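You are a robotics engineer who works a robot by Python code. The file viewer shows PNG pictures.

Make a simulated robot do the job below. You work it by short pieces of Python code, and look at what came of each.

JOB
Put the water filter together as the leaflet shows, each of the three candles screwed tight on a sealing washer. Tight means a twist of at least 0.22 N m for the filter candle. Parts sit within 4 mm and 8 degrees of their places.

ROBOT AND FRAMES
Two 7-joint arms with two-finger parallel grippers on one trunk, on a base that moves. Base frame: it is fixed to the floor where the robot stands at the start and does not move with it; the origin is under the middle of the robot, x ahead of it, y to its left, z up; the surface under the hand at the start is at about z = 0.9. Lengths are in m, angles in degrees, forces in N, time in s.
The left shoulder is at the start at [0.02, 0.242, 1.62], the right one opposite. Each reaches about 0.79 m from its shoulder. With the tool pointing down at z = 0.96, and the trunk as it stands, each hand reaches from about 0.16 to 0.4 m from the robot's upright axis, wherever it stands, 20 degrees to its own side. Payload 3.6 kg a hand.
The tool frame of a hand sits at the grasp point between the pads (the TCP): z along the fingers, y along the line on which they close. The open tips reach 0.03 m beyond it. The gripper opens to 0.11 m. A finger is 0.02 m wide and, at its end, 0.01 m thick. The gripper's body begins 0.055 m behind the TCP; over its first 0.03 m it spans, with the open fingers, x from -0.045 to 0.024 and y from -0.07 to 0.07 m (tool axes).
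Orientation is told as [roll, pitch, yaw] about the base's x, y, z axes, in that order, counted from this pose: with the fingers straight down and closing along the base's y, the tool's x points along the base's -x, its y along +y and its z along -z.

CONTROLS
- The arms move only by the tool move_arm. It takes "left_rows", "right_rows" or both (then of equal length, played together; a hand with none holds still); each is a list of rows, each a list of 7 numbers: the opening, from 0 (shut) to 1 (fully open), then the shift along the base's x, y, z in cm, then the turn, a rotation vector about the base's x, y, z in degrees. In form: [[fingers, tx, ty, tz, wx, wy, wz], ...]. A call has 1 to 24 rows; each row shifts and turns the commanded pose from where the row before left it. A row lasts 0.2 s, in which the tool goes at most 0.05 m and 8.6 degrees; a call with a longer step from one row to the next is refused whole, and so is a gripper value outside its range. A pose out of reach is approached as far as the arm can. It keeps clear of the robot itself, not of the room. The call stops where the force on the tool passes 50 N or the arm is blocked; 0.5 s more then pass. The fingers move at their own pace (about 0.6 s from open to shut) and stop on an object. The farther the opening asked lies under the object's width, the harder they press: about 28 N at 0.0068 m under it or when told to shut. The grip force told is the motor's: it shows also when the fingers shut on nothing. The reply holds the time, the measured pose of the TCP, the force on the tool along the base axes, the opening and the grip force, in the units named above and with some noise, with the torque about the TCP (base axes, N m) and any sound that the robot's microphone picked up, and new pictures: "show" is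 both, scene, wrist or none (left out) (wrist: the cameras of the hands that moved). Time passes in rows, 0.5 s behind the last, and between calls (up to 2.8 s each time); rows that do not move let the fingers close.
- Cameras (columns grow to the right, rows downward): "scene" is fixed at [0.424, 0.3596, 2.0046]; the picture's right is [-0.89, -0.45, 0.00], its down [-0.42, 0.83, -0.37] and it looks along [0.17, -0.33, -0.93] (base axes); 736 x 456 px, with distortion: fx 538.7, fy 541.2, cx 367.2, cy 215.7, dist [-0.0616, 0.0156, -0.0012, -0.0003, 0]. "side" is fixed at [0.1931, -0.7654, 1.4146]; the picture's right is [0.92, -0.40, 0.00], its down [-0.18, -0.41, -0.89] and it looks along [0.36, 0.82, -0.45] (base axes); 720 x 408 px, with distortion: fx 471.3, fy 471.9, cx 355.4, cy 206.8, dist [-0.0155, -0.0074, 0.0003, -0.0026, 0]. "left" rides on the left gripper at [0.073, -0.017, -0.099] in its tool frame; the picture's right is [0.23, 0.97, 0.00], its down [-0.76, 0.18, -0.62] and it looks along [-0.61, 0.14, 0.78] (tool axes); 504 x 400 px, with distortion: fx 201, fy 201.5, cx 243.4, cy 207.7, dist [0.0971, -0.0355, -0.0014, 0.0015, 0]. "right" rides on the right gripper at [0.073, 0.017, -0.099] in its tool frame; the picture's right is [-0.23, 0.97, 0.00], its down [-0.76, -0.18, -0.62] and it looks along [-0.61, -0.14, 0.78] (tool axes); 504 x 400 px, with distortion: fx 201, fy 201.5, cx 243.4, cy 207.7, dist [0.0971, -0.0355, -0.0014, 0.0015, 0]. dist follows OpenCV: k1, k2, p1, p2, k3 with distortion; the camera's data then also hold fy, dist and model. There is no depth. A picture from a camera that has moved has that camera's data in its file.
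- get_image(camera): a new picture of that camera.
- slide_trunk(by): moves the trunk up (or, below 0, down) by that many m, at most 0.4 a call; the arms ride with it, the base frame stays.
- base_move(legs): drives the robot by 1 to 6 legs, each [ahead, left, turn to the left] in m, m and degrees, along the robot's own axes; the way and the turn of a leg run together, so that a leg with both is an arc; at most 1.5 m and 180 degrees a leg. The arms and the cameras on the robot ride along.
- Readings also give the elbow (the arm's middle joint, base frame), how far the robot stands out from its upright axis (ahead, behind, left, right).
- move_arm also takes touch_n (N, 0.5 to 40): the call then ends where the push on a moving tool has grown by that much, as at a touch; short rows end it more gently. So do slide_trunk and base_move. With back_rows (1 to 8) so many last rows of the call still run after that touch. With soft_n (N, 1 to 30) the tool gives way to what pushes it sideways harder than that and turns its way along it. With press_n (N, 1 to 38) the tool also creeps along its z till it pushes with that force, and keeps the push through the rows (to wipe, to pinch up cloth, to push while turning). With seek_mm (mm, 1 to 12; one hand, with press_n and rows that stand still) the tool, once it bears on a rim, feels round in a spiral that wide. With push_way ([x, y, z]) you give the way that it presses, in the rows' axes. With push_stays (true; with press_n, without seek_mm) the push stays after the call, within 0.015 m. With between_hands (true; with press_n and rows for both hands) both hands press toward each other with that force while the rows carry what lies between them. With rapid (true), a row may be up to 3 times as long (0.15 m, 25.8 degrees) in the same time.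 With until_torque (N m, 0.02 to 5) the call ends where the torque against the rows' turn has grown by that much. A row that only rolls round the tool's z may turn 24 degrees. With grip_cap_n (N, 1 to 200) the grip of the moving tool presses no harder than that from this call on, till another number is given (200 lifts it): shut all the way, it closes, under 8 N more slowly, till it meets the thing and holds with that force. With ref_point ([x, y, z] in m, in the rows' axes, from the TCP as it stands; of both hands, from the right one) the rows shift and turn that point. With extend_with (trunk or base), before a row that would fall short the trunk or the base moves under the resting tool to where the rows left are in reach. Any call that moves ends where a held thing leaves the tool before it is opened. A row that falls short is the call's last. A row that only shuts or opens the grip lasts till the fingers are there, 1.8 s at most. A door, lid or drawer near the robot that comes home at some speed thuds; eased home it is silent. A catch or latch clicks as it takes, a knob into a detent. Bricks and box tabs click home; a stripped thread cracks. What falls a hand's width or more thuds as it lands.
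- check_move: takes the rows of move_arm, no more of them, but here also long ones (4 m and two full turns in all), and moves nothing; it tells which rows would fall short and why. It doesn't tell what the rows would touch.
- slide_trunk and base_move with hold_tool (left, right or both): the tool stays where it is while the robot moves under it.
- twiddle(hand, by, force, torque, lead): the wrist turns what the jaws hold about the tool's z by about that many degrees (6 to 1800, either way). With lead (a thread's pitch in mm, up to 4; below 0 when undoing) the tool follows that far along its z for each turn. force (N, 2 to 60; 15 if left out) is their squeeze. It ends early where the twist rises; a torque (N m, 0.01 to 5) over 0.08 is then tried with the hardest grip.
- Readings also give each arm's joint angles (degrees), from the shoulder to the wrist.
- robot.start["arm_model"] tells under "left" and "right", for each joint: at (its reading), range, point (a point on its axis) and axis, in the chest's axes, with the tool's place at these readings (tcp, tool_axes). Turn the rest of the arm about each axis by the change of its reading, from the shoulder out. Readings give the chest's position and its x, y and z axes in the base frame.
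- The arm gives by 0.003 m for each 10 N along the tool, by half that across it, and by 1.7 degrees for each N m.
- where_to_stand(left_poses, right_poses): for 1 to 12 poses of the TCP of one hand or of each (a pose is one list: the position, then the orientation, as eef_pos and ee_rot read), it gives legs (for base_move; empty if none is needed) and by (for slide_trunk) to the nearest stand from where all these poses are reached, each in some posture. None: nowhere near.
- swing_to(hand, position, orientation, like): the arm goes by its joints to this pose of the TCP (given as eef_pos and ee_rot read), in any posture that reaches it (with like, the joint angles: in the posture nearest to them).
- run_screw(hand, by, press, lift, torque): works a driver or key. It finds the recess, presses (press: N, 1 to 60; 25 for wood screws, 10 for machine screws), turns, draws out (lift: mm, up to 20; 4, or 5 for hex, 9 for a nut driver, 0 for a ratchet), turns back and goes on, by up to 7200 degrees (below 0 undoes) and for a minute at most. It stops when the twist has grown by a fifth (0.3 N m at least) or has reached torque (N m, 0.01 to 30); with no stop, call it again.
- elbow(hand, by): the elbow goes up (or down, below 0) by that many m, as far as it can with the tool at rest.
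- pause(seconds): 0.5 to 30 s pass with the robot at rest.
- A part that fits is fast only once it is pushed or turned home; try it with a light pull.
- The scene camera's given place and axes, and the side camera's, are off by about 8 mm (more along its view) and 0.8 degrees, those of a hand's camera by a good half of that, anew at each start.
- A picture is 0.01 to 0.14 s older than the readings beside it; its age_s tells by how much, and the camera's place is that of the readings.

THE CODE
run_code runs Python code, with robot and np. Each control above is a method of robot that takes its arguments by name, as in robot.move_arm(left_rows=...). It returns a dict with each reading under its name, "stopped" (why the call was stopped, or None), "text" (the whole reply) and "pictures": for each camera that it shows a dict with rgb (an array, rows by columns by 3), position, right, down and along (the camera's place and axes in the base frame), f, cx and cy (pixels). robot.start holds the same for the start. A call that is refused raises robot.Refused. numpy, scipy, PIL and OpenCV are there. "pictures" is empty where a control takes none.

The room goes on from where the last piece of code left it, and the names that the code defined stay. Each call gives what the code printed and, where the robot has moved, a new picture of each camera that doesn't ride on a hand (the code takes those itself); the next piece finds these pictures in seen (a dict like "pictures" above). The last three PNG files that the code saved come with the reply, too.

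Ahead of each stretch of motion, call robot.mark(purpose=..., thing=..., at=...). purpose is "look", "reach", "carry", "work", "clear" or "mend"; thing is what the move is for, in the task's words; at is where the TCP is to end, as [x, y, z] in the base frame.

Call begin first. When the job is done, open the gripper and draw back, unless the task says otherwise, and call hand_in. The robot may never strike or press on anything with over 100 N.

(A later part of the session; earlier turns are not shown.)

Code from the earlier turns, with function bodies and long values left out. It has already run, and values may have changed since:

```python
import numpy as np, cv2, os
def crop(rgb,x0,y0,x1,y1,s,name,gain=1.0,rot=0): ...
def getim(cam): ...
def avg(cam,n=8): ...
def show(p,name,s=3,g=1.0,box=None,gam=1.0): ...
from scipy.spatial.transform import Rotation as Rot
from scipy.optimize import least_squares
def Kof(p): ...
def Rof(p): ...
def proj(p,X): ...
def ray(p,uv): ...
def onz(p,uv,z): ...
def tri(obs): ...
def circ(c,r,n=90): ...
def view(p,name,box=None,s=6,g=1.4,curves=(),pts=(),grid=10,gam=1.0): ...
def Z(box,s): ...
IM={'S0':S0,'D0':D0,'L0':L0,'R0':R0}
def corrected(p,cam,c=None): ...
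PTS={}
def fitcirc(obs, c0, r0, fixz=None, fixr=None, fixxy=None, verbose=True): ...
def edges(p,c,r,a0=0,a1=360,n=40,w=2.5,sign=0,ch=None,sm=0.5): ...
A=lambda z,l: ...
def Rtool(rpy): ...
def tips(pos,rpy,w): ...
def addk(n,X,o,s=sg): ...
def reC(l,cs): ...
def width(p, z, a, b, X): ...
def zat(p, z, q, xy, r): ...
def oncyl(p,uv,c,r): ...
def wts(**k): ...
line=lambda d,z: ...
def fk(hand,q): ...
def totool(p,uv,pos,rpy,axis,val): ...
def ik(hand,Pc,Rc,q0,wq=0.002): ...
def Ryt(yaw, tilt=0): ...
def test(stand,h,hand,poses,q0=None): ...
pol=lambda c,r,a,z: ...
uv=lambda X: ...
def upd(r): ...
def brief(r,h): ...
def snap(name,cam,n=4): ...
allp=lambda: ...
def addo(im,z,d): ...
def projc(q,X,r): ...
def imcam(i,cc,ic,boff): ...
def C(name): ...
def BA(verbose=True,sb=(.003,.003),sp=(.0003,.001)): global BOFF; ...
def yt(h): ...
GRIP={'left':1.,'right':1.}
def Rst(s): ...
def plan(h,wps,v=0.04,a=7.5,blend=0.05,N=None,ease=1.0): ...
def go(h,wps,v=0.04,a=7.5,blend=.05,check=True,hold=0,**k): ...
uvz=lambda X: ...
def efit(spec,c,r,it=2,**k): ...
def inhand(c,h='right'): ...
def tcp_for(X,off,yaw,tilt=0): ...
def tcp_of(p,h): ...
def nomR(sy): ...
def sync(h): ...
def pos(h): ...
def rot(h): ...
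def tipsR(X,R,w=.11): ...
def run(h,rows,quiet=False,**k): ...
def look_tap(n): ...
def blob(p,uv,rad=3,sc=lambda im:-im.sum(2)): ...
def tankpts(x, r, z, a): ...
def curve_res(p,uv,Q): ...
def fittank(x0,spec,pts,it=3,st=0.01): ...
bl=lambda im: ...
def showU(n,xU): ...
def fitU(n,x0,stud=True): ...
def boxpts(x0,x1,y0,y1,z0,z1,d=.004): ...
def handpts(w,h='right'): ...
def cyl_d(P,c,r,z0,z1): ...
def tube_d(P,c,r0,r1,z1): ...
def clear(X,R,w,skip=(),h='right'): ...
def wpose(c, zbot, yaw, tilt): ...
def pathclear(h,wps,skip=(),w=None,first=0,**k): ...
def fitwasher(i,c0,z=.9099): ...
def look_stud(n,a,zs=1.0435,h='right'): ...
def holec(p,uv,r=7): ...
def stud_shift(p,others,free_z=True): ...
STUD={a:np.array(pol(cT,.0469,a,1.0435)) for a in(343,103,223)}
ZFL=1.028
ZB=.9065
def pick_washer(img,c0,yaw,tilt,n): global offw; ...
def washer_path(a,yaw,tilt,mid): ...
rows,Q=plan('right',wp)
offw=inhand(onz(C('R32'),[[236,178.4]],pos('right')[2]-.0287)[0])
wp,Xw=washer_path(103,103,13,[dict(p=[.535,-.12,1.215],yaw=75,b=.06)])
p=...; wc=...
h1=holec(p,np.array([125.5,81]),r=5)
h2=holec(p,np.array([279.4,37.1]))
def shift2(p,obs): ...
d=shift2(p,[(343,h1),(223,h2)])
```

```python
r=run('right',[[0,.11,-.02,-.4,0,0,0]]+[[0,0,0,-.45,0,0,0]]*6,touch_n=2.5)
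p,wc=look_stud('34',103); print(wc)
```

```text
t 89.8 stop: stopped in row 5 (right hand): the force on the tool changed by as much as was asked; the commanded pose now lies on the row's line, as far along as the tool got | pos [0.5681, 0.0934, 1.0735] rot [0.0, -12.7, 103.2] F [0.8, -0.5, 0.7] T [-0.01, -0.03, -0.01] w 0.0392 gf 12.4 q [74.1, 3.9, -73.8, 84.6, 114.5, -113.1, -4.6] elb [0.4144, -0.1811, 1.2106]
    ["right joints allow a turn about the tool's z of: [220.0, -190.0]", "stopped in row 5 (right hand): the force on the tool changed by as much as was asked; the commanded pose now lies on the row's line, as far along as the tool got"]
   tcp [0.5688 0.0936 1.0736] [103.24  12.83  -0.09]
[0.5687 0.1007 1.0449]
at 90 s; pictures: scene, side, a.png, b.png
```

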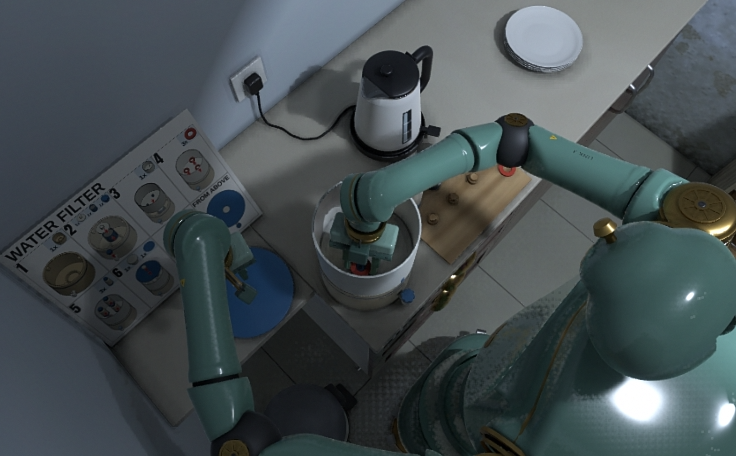

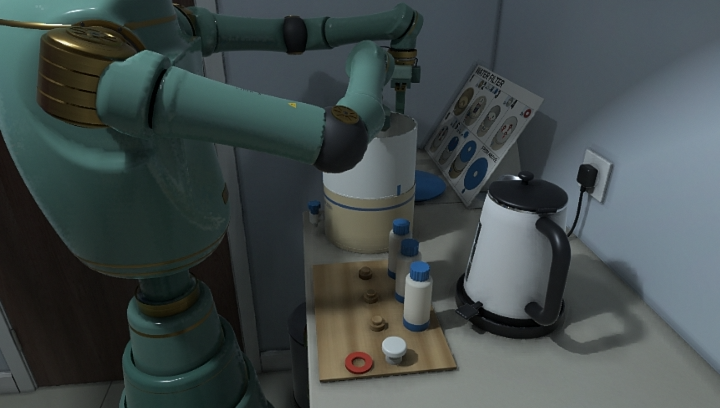

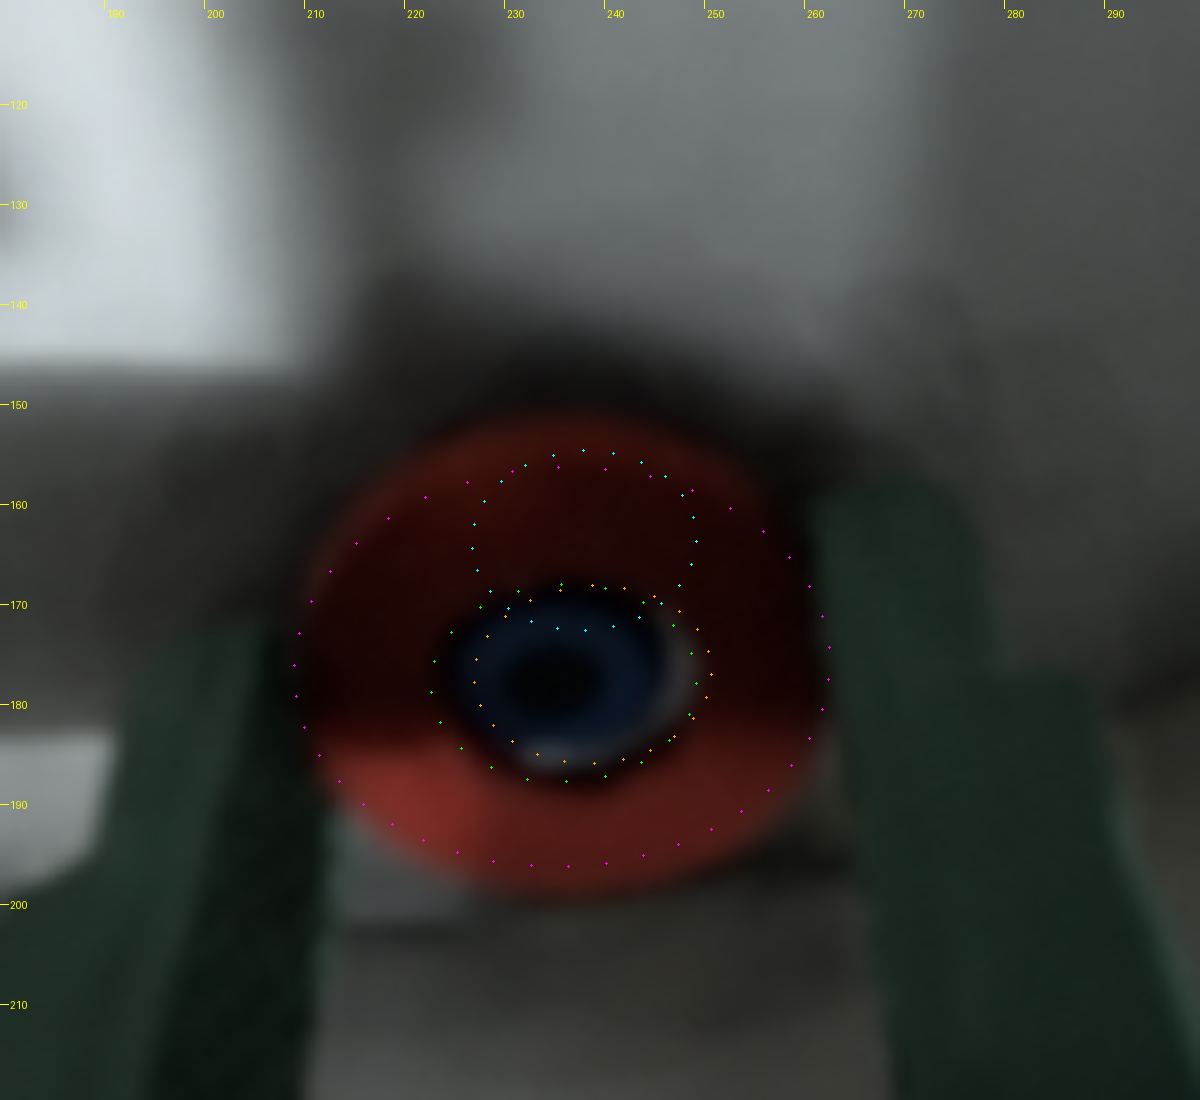

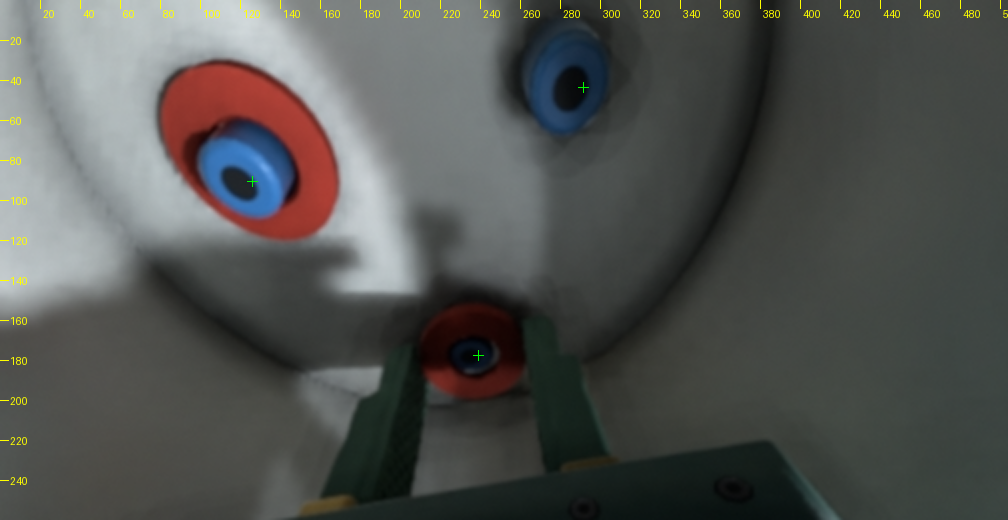

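```python
h1=holec(p,np.array([119.8,91.5]),r=5); h2=holec(p,np.array([285.5,44]))
d=shift2(p,[(343,h1),(223,h2),(103,np.array([235,177.8]))]); print('stud',STUD[103]+d,'washer',wc,'need',(STUD[103]+d-wc)*1000, 'in tool',rot('right').T@(STUD[103]+d-wc)*1000)
p30=C('R30'); X30,R30=tcp_of(IM['R30'],'right')
d30=shift2(p30,[(223,holec(p30,np.array([111.7,96.5]))),(103,holec(p30,np.array([292,43.5]))),(343,np.array([236.7,188.4]))]); print(STUD[343]+d30-X30, STUD[103]+d-pos('right'))
view(p,'a.png',(205,140,270,210),14,g=3.5,gam=.8,curves=[circ(wc,.02,40),circ(wc,.01,20),circ(STUD[103]+d,.008,24)])
view(C('S34'),'b.png',(340,245,385,285),18,g=1.8)
```

```text
shift [ 2.6974 -0.255   1.0356] res [ 0.1 -1.3 -0.5  0.6  0.8  0.9  0.5]
stud [0.5691 0.1008 1.0445] washer [0.5687 0.1007 1.0449] need [ 0.4587  0.1327 -0.3354] in tool [ 0.051  -0.4763  0.3332]
shift [ 0.7081 -1.7663  1.4482] res [ 0.9  0.9 -1.  -1.5  0.1  1.2  0.7]
[ 0.0037 -0.0022 -0.016 ] [ 0.0004  0.0072 -0.0291]
at 90 s; pictures: a.png, b.png
```

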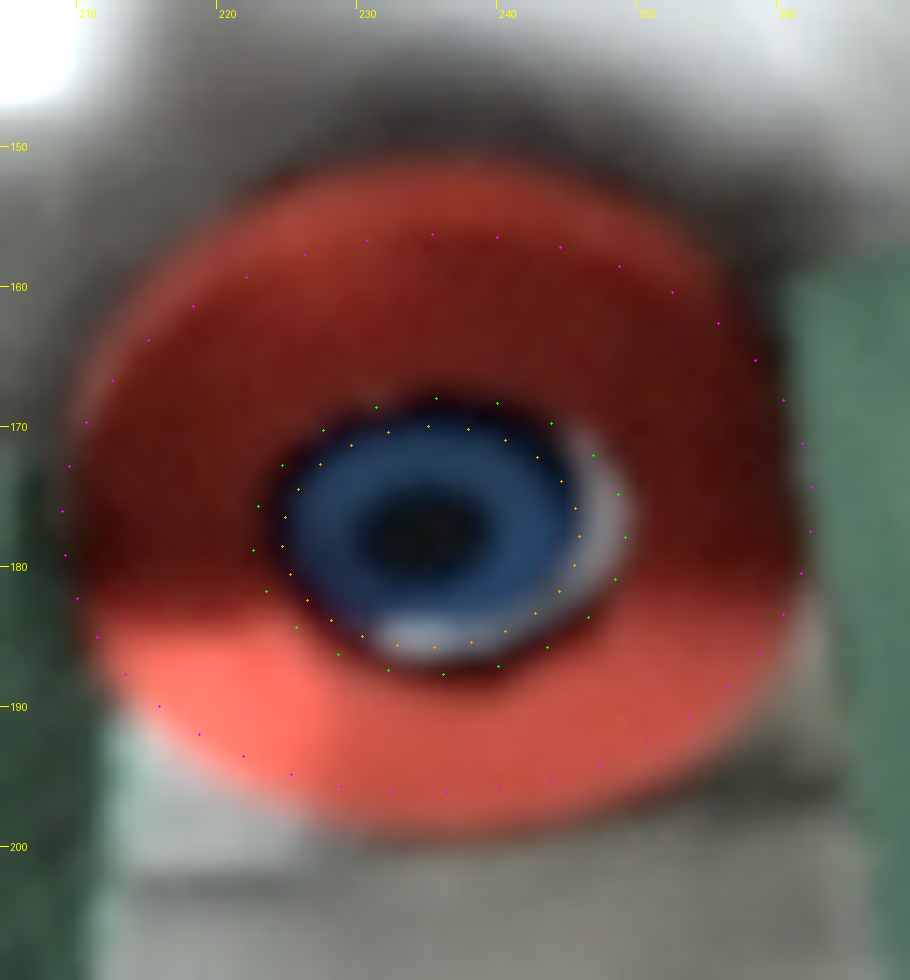

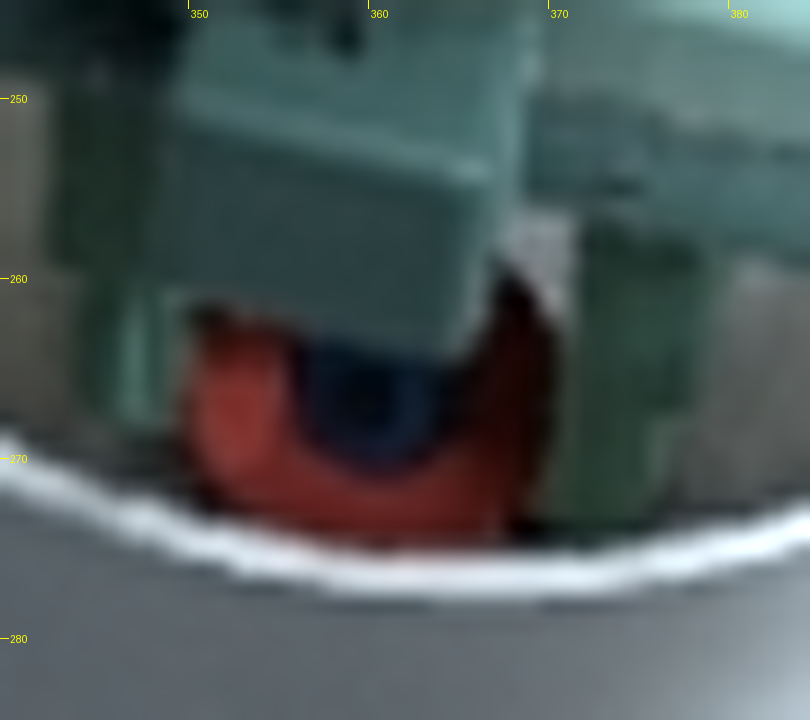

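```python
r=run('right',[[0,.11,.07,0,0,0,0]]+[[0,0,0,-.35,0,0,0]]*5,touch_n=3.5)
p,wc=look_stud('35',103); print(wc)
view(p,'a.png',(195,130,280,215),11,g=3,gam=.8,curves=[circ(wc,.02,40)])
```

```text
t 91.7 stop: stopped in row 6 (right hand): the force on the tool changed by as much as was asked; the commanded pose now lies on the row's line, as far along as the tool got | pos [0.5701, 0.0934, 1.0611] rot [0.0, -12.7, 103.2] F [0.6, 0.2, 1.7] T [-0.01, 0.0, 0.03] w 0.0392 gf 12.2 q [72.6, 3.6, -74.0, 83.5, 112.4, -112.0, -6.2] elb [0.4123, -0.1781, 1.2022]
    ["right joints allow a turn about the tool's z of: [220.0, -180.0]", "stopped in row 6 (right hand): the force on the tool changed by as much as was asked; the commanded pose now lies on the row's line, as far along as the tool got"]
   tcp [0.5698 0.0939 1.0603] [103.18  12.84  -0.14]
[0.5697 0.1009 1.0316]
at 92 s; pictures: scene, side, b.png, a.png
```

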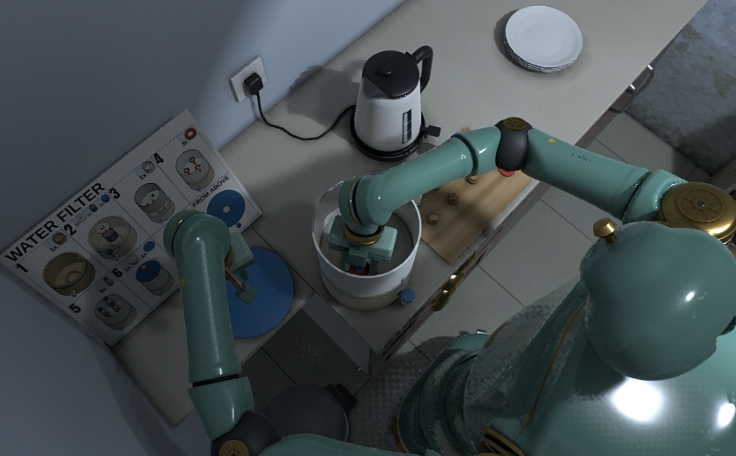

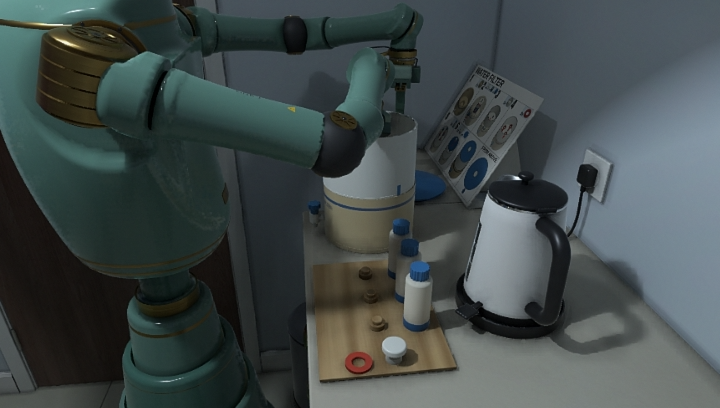

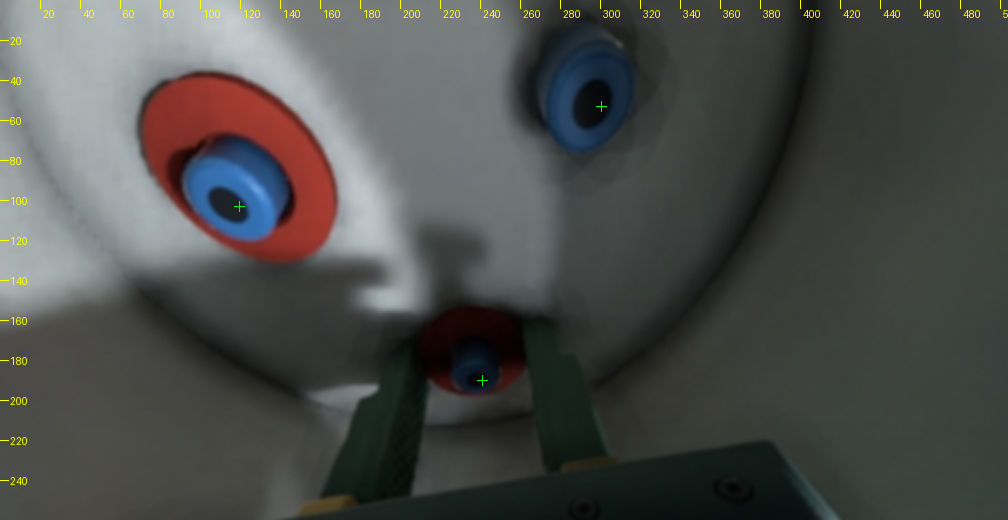

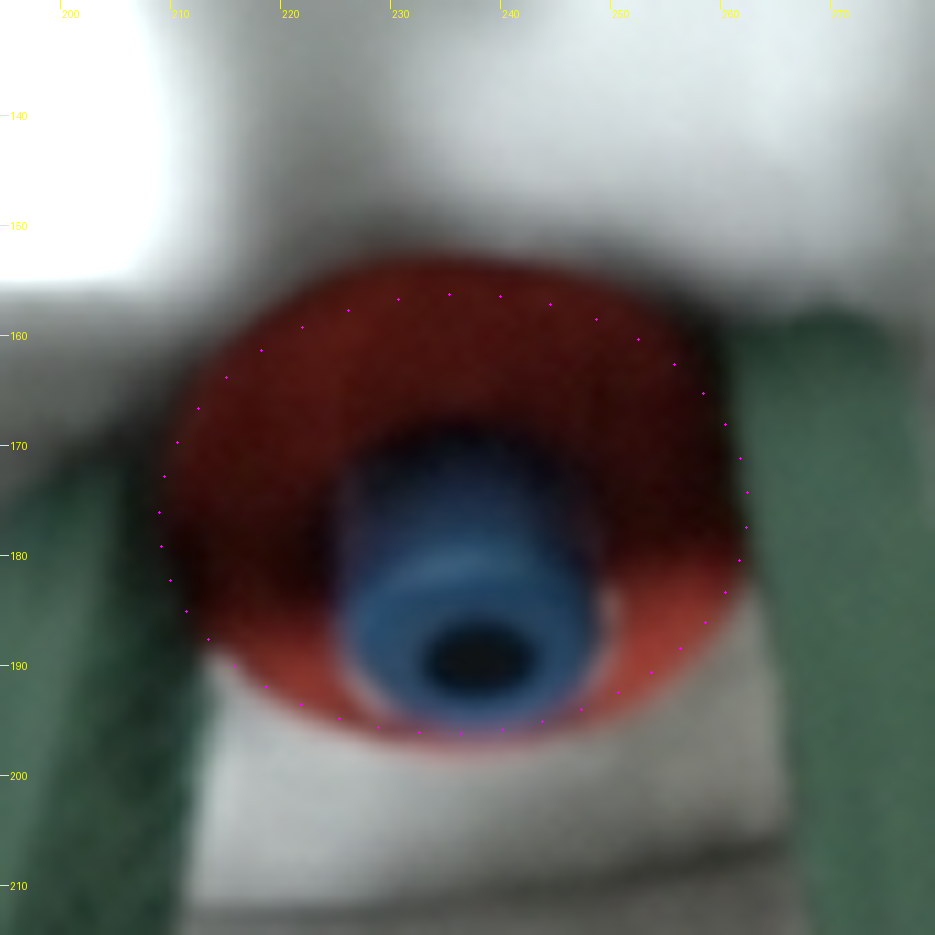

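```python
def longrows(h,poses):
    p=pos(h); R=rot(h); rows=[]
    for X,Rn in poses:
        rows.append([GRIP[h]]+((np.array(X)-p)*100).tolist()+np.degrees(Rot.from_matrix(Rn@R.T).as_rotvec()).tolist()); p=np.array(X); R=Rn
    return rows
p0=pos('right')
for tilt in(-12,-10):
  for yw in (43,30):
    W2,R2=wpose(PTS['w2'],ZB,15,tilt); X3,R3=wpose(STUD[223],ZFL,yw,tilt)
    poses=[(p0+[0,0,.15],rot('right')),([.5,-.12,1.19],Ryt(60,0)),(W2+[0,0,.1],R2),(W2,R2),(W2+[0,0,.15],R2),([.47,-.12,1.21],Ryt(30,tilt)),([X3[0],X3[1],1.205],R3),(X3,R3)]
    print(tilt,yw,robot.check_move(right_rows=longrows('right',poses))['text'],clear(W2,R2,.053)[:2],clear(X3,R3,.05)[:2])
```

```text
-12 43 every row is in reach [(15.6, 'fing', 'lidknob'), (45.8, 'box', 'cC')] [(15.8, 'body', 'tank'), (20.1, 'cam', 'tank')]
-12 30 every row is in reach [(15.6, 'fing', 'lidknob'), (45.8, 'box', 'cC')] [(8.9, 'body', 'tank'), (18.4, 'cam', 'tank')]
-10 43 every row is in reach [(16.5, 'fing', 'lidknob'), (49.4, 'box', 'cC')] [(13.6, 'body', 'tank'), (20.3, 'cam', 'tank')]
-10 30 every row is in reach [(16.5, 'fing', 'lidknob'), (49.4, 'box', 'cC')] [(6.9, 'body', 'tank'), (18.0, 'fing', 'tank')]
at 92 s; pictures: scene, side
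```

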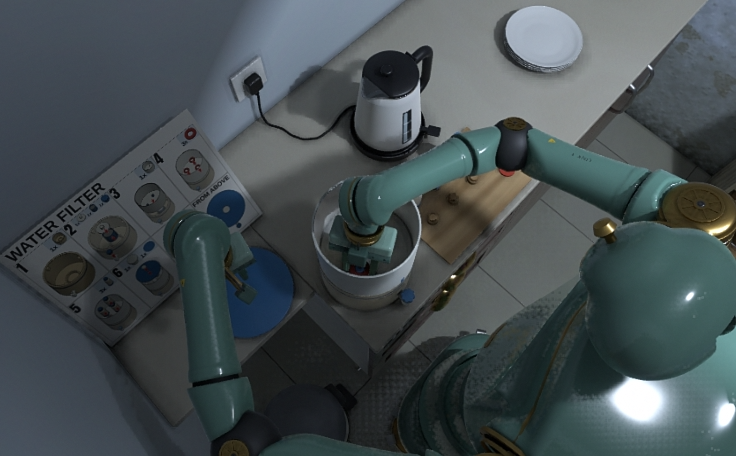

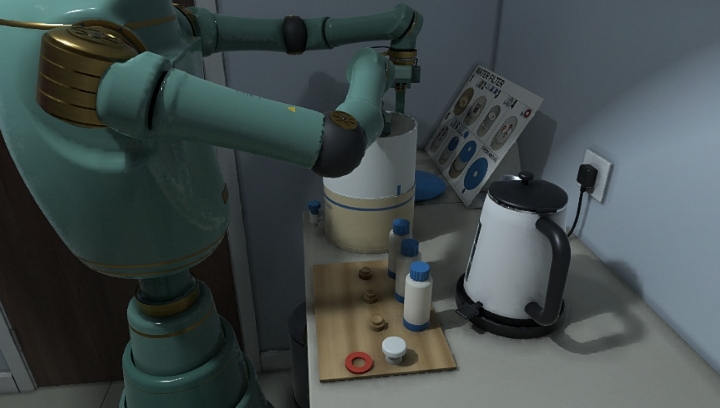

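```python
robot.mark(purpose='clear',thing='sealing washer',at=[.57,.094,1.2])
r=run('right',[[.46,0,0,0,0,0,0]],quiet=True)
W2,_=wpose(PTS['w2'],ZB,18,-12); p0=pos('right')
wp=[dict(p=[p0[0],p0[1],1.215],b=.03),dict(p=[.49,-.11,1.195],yaw=62,tilt=1,g=.49,b=.07),dict(p=[W2[0],W2[1],1.04],yaw=18,tilt=-12,b=.05),dict(p=[W2[0],W2[1],W2[2]+.017])]
if pathclear('right',wp,a=8)>5:
    robot.mark(purpose='reach',thing='sealing washer',at=W2.tolist())
    r=go('right',wp,a=8,hold=1)
    snap('R36','right'); snap('S36','scene'); snap('D36','side')
    view(C('R36'),'a.png',(130,70,380,250),5,g=1.5,curves=[circ(PTS['w2'],.02,40),circ(PTS['w2'],.01,20)])
    view(C('S36'),'c.png',(300,165,430,320),6,g=1.3,pts=list(STUD.values()))
```

```text
rows 19 min clear [(18.1, 'cam', 'tank', 0.0), (19.0, 'fing', 'lidknob', 17.7), (19.6, 'body', 'tank', 0.3)]
t 96.6 stop: None | pos [0.4026, -0.3013, 0.9561] rot [-0.3, 12.2, 17.8] F [0.4, 0.9, -0.7] T [0.02, -0.02, -0.02] w 0.0541 gf 0.2 q [74.4, 64.4, -97.2, 108.5, 106.2, -97.9, 43.7] elb [0.197, -0.4065, 1.2466]
    ["right joints allow a turn about the tool's z of: [130.0, -220.0]"]
   tcp [ 0.4021 -0.3008  0.9561] [ 17.89 -12.1   -0.18]
   err mm [2.8 3.  1.1] rows 20
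at 97 s; pictures: scene, side, a.png, c.png
```

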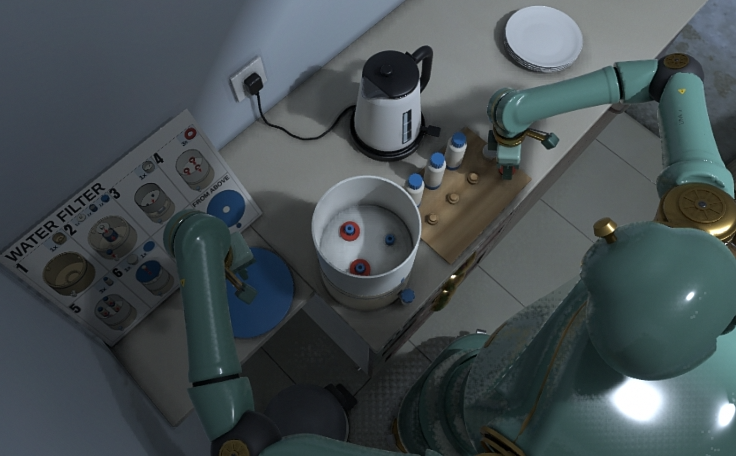

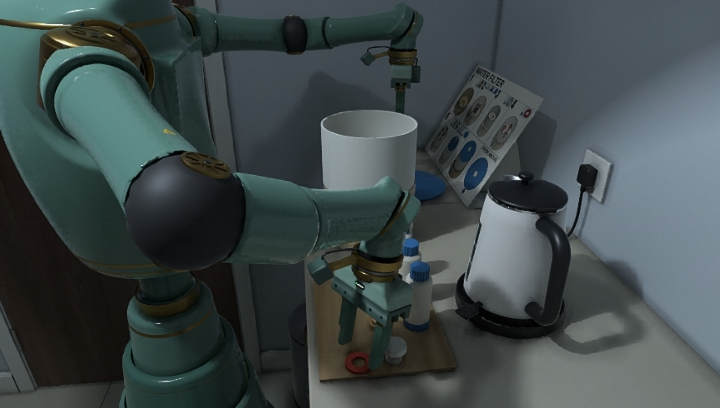

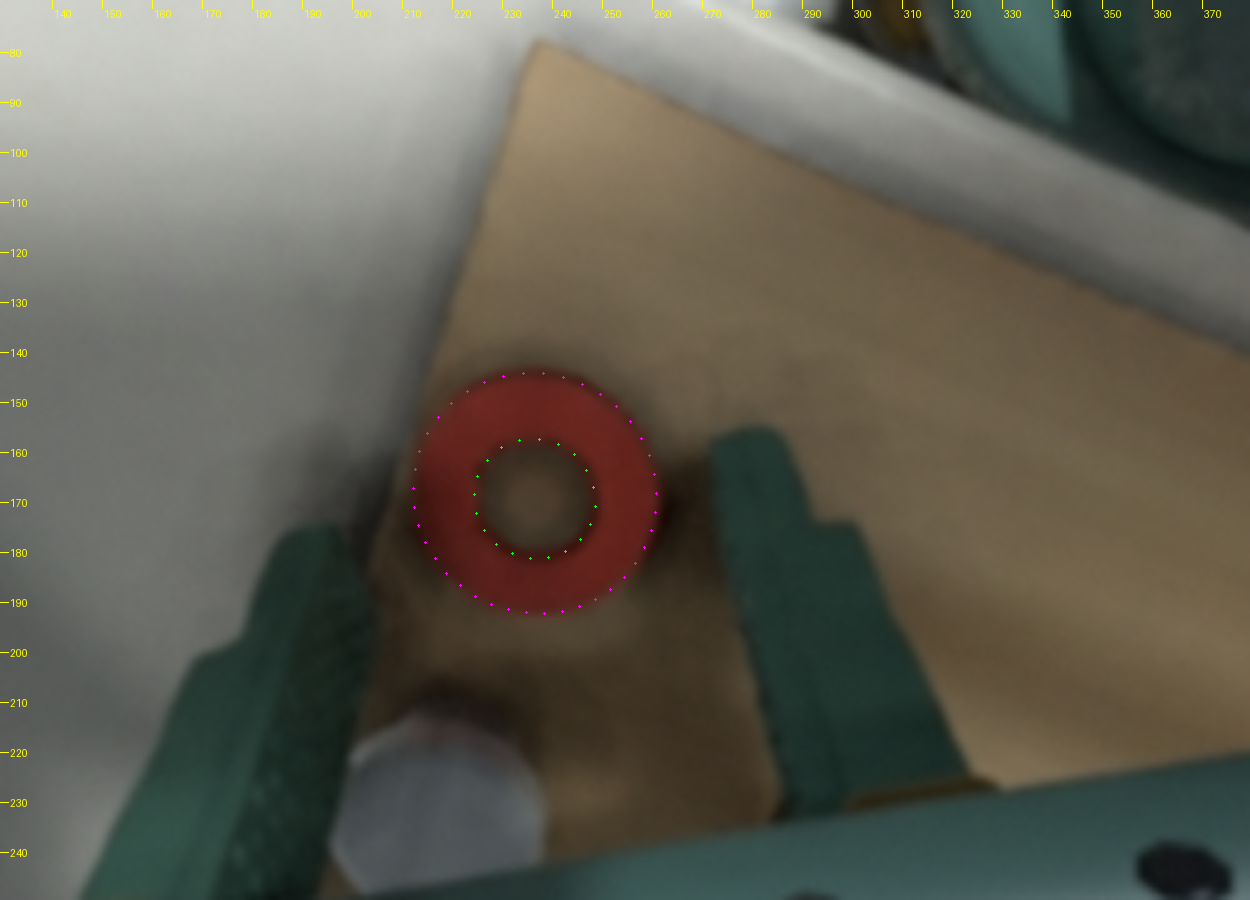

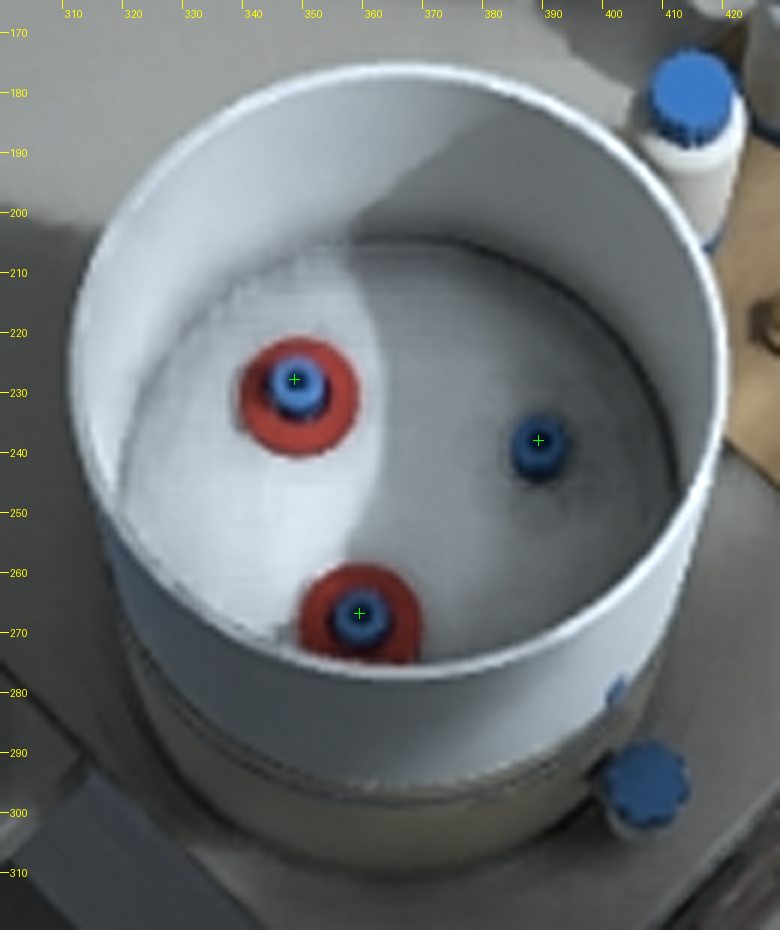

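```python
pick_washer('R36',PTS['w2'],18,-12,'37')
```

```text
hole [ 0.395  -0.305   0.9105] 0.0092 outer [ 0.3954 -0.305   0.9105] 0.0202
need [-0.3627 -0.1907 -1.813 ]
t 98.2 stop: stopped in row 6 (right hand): the force on the tool changed by as much as was asked; the commanded pose now lies on the row's line, as far along as the tool got | pos [0.3989, -0.3034, 0.9397] rot [-0.1, 12.1, 17.9] F [0.6, 0.2, 0.9] T [0.01, -0.03, -0.02] w 0.054 gf 0.1 q [72.0, 64.1, -97.3, 107.1, 103.7, -95.2, 42.0] elb [0.1984, -0.407, 1.2452]
    ["right joints allow a turn about the tool's z of: [130.0, -210.0]", "stopped in row 6 (right hand): the force on the tool changed by as much as was asked; the commanded pose now lies on the row's line, as far along as the tool got"]
   tcp [ 0.3988 -0.3027  0.9407] [ 17.83 -11.99  -0.14]
low corner 0.909313644147912
hole [ 0.3957 -0.305   0.9105] 0.0092 outer [ 0.3962 -0.305   0.9105] 0.0205
[-0.0029 -0.0012  0.0303]
at 98 s; pictures: scene, side, a.png
```

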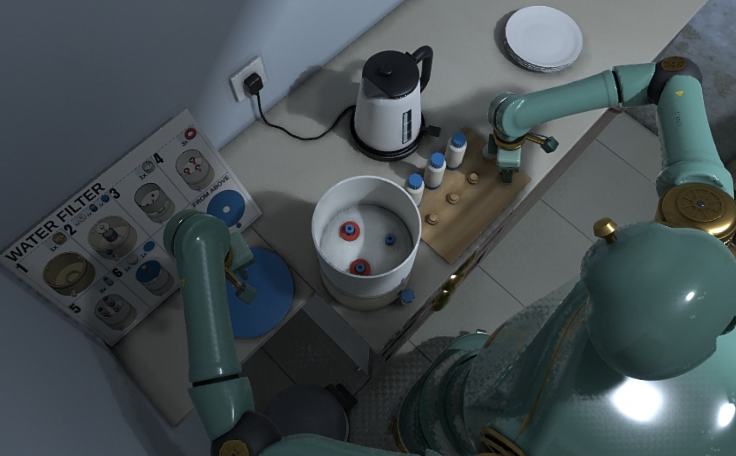

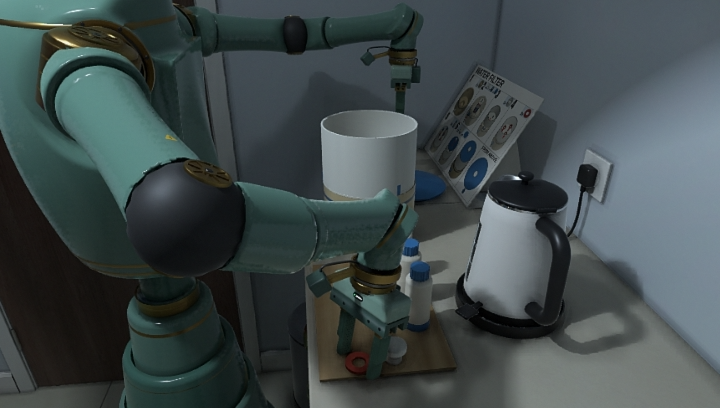

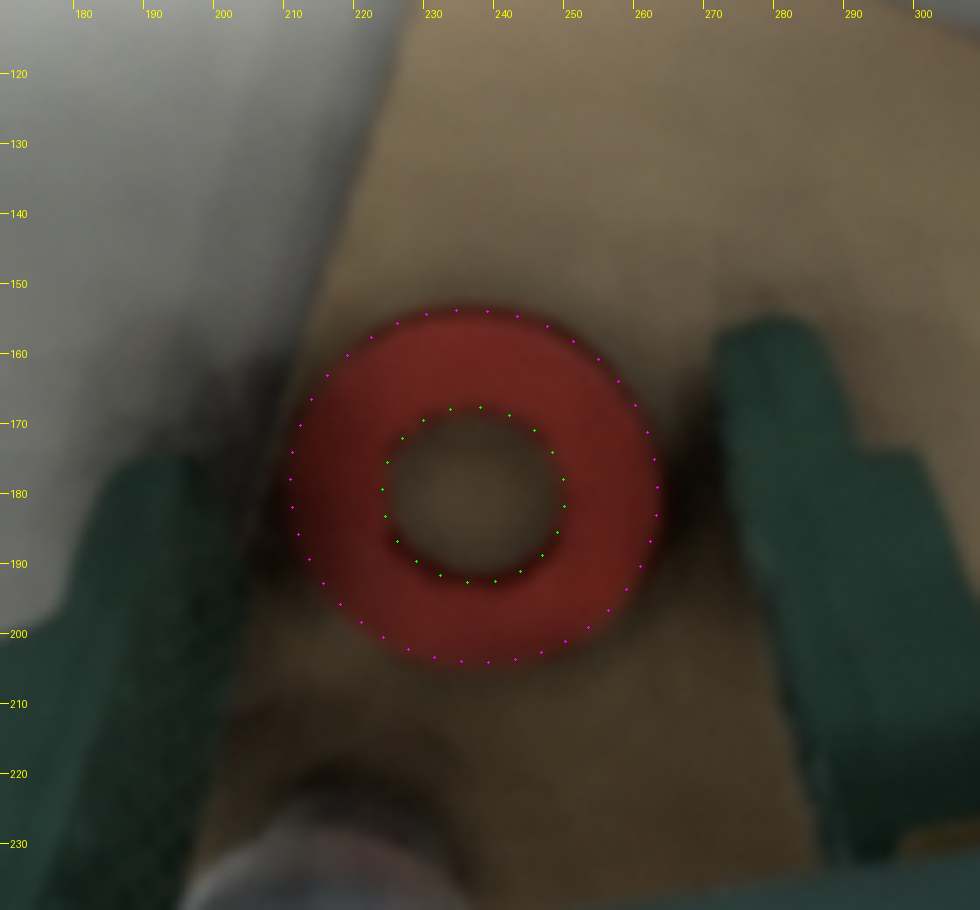

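```python
r=run('right',[[0,0,0,0,0,0,0]],grip_cap_n=14)
snap('R38','right'); wn=fitwasher('R38',[.3957,-.305],z=pos('right')[2]-.0287); wn[:2]+=.0004*np.array([.95,.3]); offw=inhand(wn); print(offw)
view(C('R38'),'a.png',(170,110,310,240),7,g=1.6,curves=[circ(wn,.02,40),circ(wn,.01,20)])
def washer_path(a,yaw,tilt,mid,z1=1.10):
    R=Ryt(yaw,tilt); X=np.array([*STUD[a][:2],1.062])+[.0012,-.0008,0]-R@(offw*[1,0,1]); p0=pos('right')
    return [dict(p=[p0[0],p0[1],z1],b=.06)]+mid+[dict(p=[X[0],X[1],1.207],yaw=yaw,tilt=tilt,b=.02),dict(p=X)],X
wp,Xw=washer_path(223,43,-12,[dict(p=[.465,-.13,1.21],yaw=33,b=.06)],1.08)
pathclear('right',wp,w=.04); rows,Q=plan('right',wp); print(robot.check_move(right_rows=rows)['text'])
```

```text
t 99.2 stop: None | pos [0.3989, -0.3044, 0.9402] rot [0.0, 12.2, 17.8] F [0.5, 0.5, 2.3] T [-0.04, -0.03, 0.0] w 0.0386 gf 11.8 q [72.0, 64.1, -97.2, 107.0, 103.8, -95.2, 41.8] elb [0.1984, -0.407, 1.2452]
    ["right joints allow a turn about the tool's z of: [130.0, -210.0]"]
   tcp [ 0.3987 -0.3039  0.9399] [ 17.85 -11.93   0.02]
hole [ 0.3954 -0.306   0.9112] 0.0092 outer [ 0.3957 -0.3062  0.9112] 0.0202
[-0.0027 -0.0011  0.0288]
rows 17 min clear [(15.0, 'body', 'tank', 16.0), (17.8, 'body', 'tank', 15.6), (19.4, 'fing', 'lidknob', 0.0)]
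every row is in reach
at 99 s; pictures: scene, side, a.png
```

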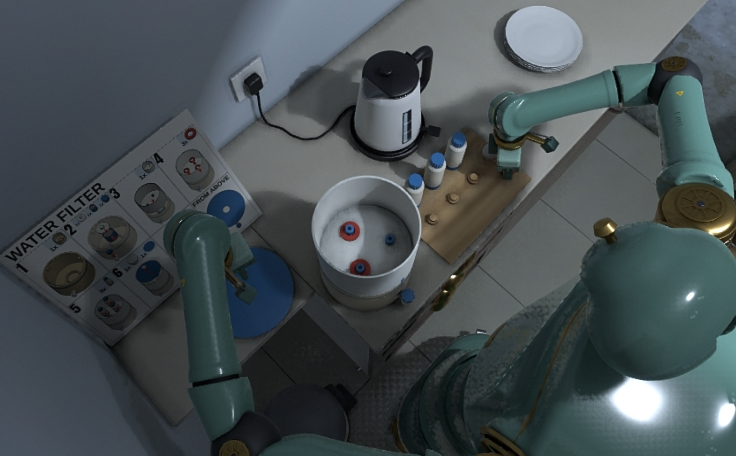

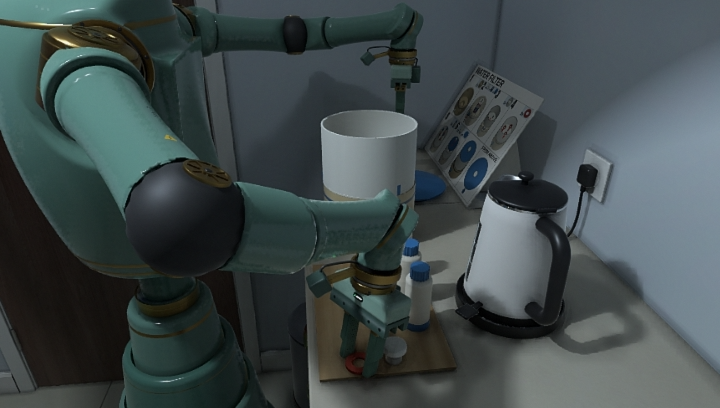

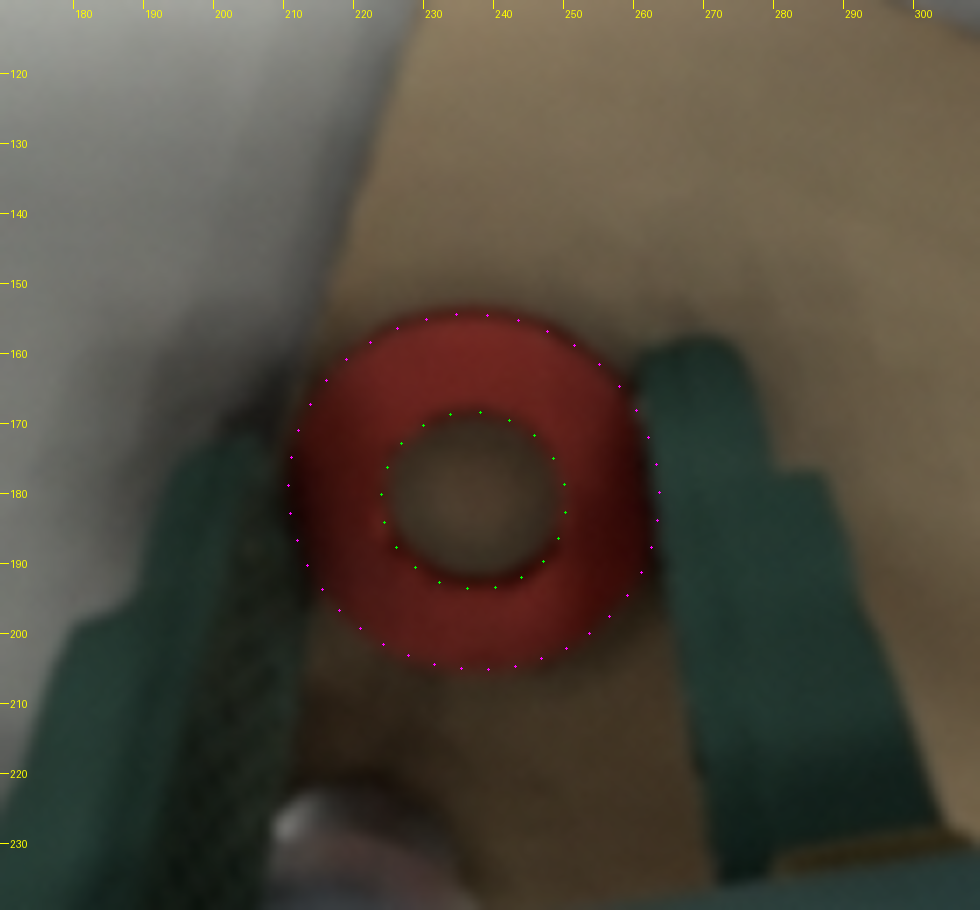

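```python
robot.mark(purpose='carry',thing='sealing washer',at=[float(Xw[0]),float(Xw[1]),1.061])
r=go('right',wp,hold=1)
p,wc=look_stud('39',223); print(wc)
```

```text
t 103.3 stop: None | pos [0.5457, 0.0252, 1.0893] rot [-0.2, 12.0, 42.9] F [0.8, -0.6, -0.8] T [0.02, 0.01, -0.03] w 0.0385 gf 12.6 q [92.9, 6.0, -94.1, 86.1, 134.8, -119.7, 62.9] elb [0.4277, -0.1965, 1.2942]
    ["right joints allow a turn about the tool's z of: [150.0, -260.0]"]
   tcp [0.5453 0.0253 1.0902] [ 42.92 -12.08  -0.09]
   err mm [-1.1  0.4 -0.5] rows 18
[0.5436 0.0221 1.0615]
at 103 s; pictures: scene, side, a.png, b.png
```

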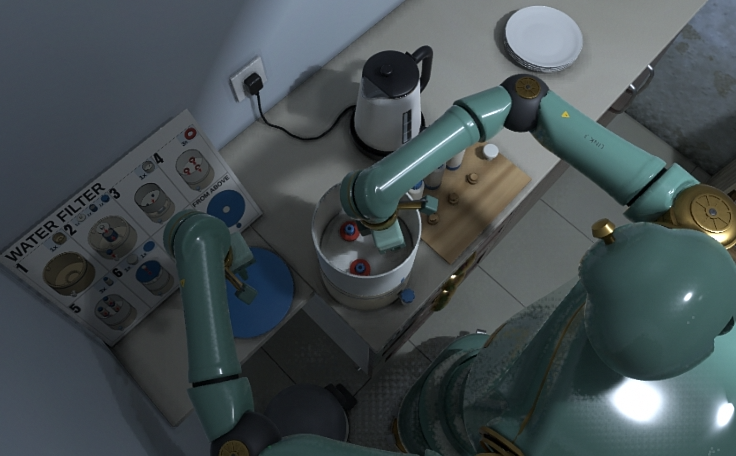

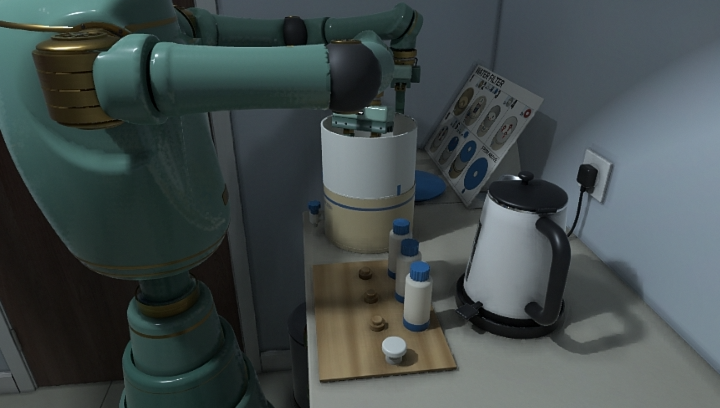

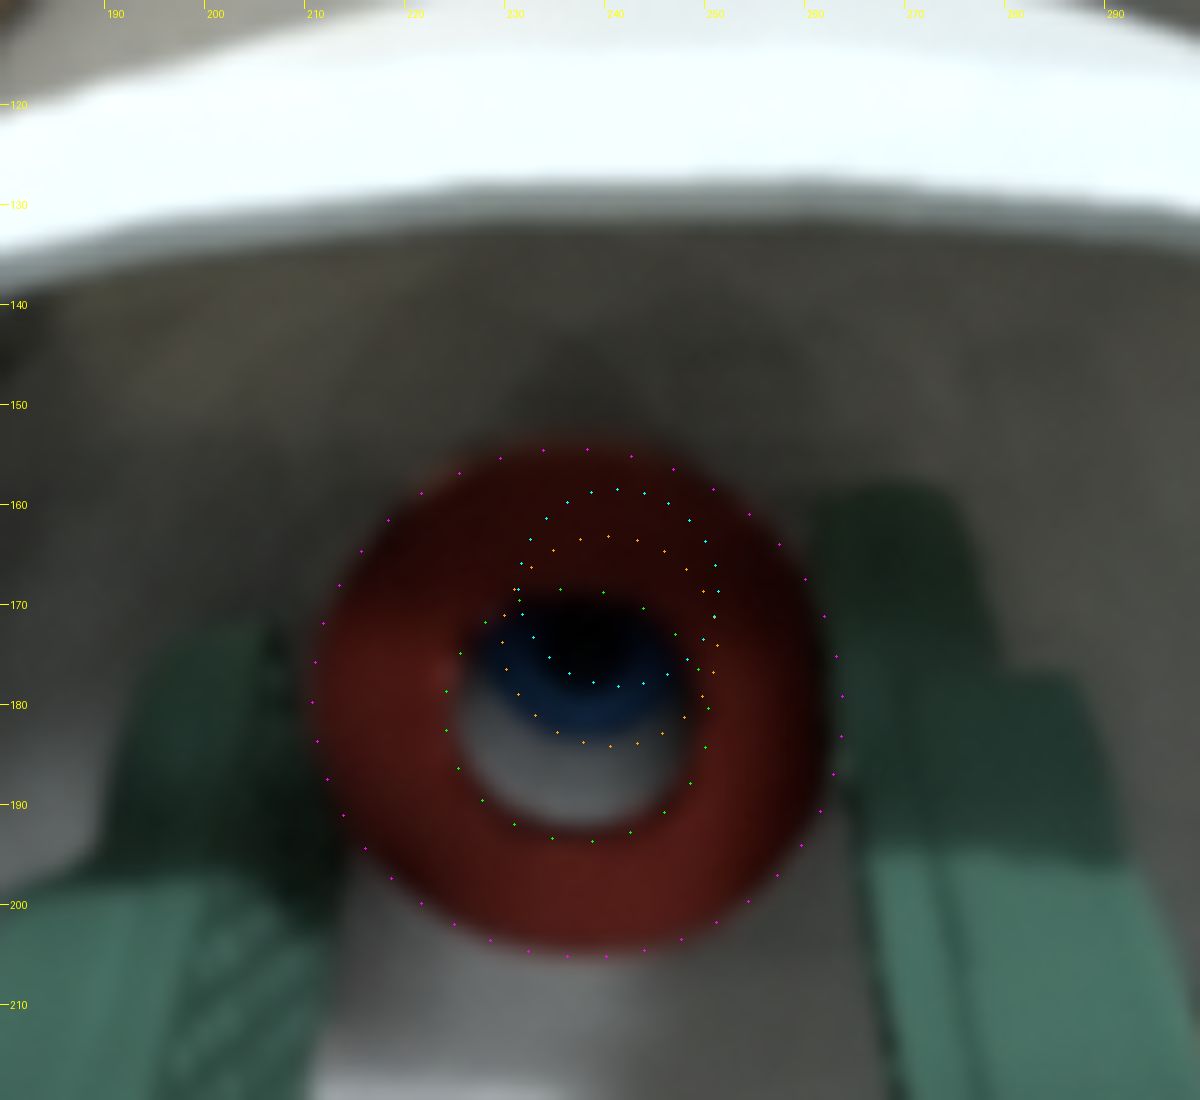

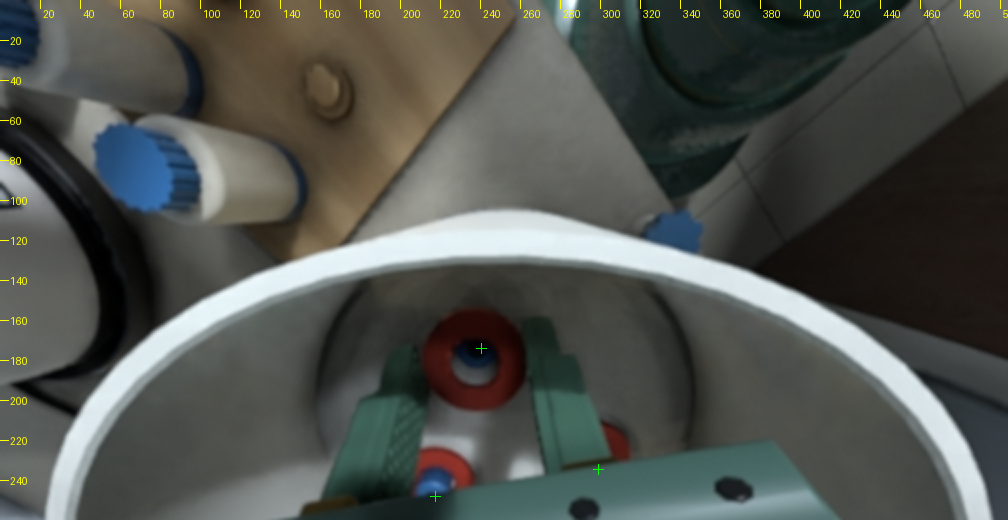

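```python
s=onz(p,[[238.1,174.1]],1.0448)[0]; w_=onz(p,[[237.2,180.7]],wc[2])[0]; d=(s-w_)*100; print(s,w_,d)
r=run('right',[[0,d[0]*.9,d[1]*.9,-.45,0,0,0]]+[[0,0,0,-.45,0,0,0]]*7,touch_n=3)
p,wc=look_stud('40',223); print(wc)
view(p,'a.png',(195,135,280,220),11,g=2.5,gam=.8,curves=[circ(wc,.02,40)])
```

```text
[0.5434 0.0216 1.0448] [0.543  0.0218 1.0615] [ 0.04   -0.0169 -1.6749]
t 105.4 stop: stopped in row 8 (right hand): the force on the tool changed by as much as was asked; the commanded pose now lies on the row's line, as far along as the tool got | pos [0.5461, 0.0238, 1.0606] rot [-0.2, 12.0, 42.9] F [-0.2, 0.6, 1.1] T [0.01, -0.01, 0.01] w 0.0385 gf 11.7 q [89.4, 5.9, -94.9, 85.1, 130.1, -117.6, 61.1] elb [0.4268, -0.1965, 1.2781]
    ["right joints allow a turn about the tool's z of: [150.0, -260.0]", "stopped in row 8 (right hand): the force on the tool changed by as much as was asked; the commanded pose now lies on the row's line, as far along as the tool got"]
   tcp [0.5455 0.0236 1.0615] [ 42.95 -12.13  -0.14]
[0.5439 0.0204 1.0328]
at 105 s; pictures: scene, side, b.png, a.png
```

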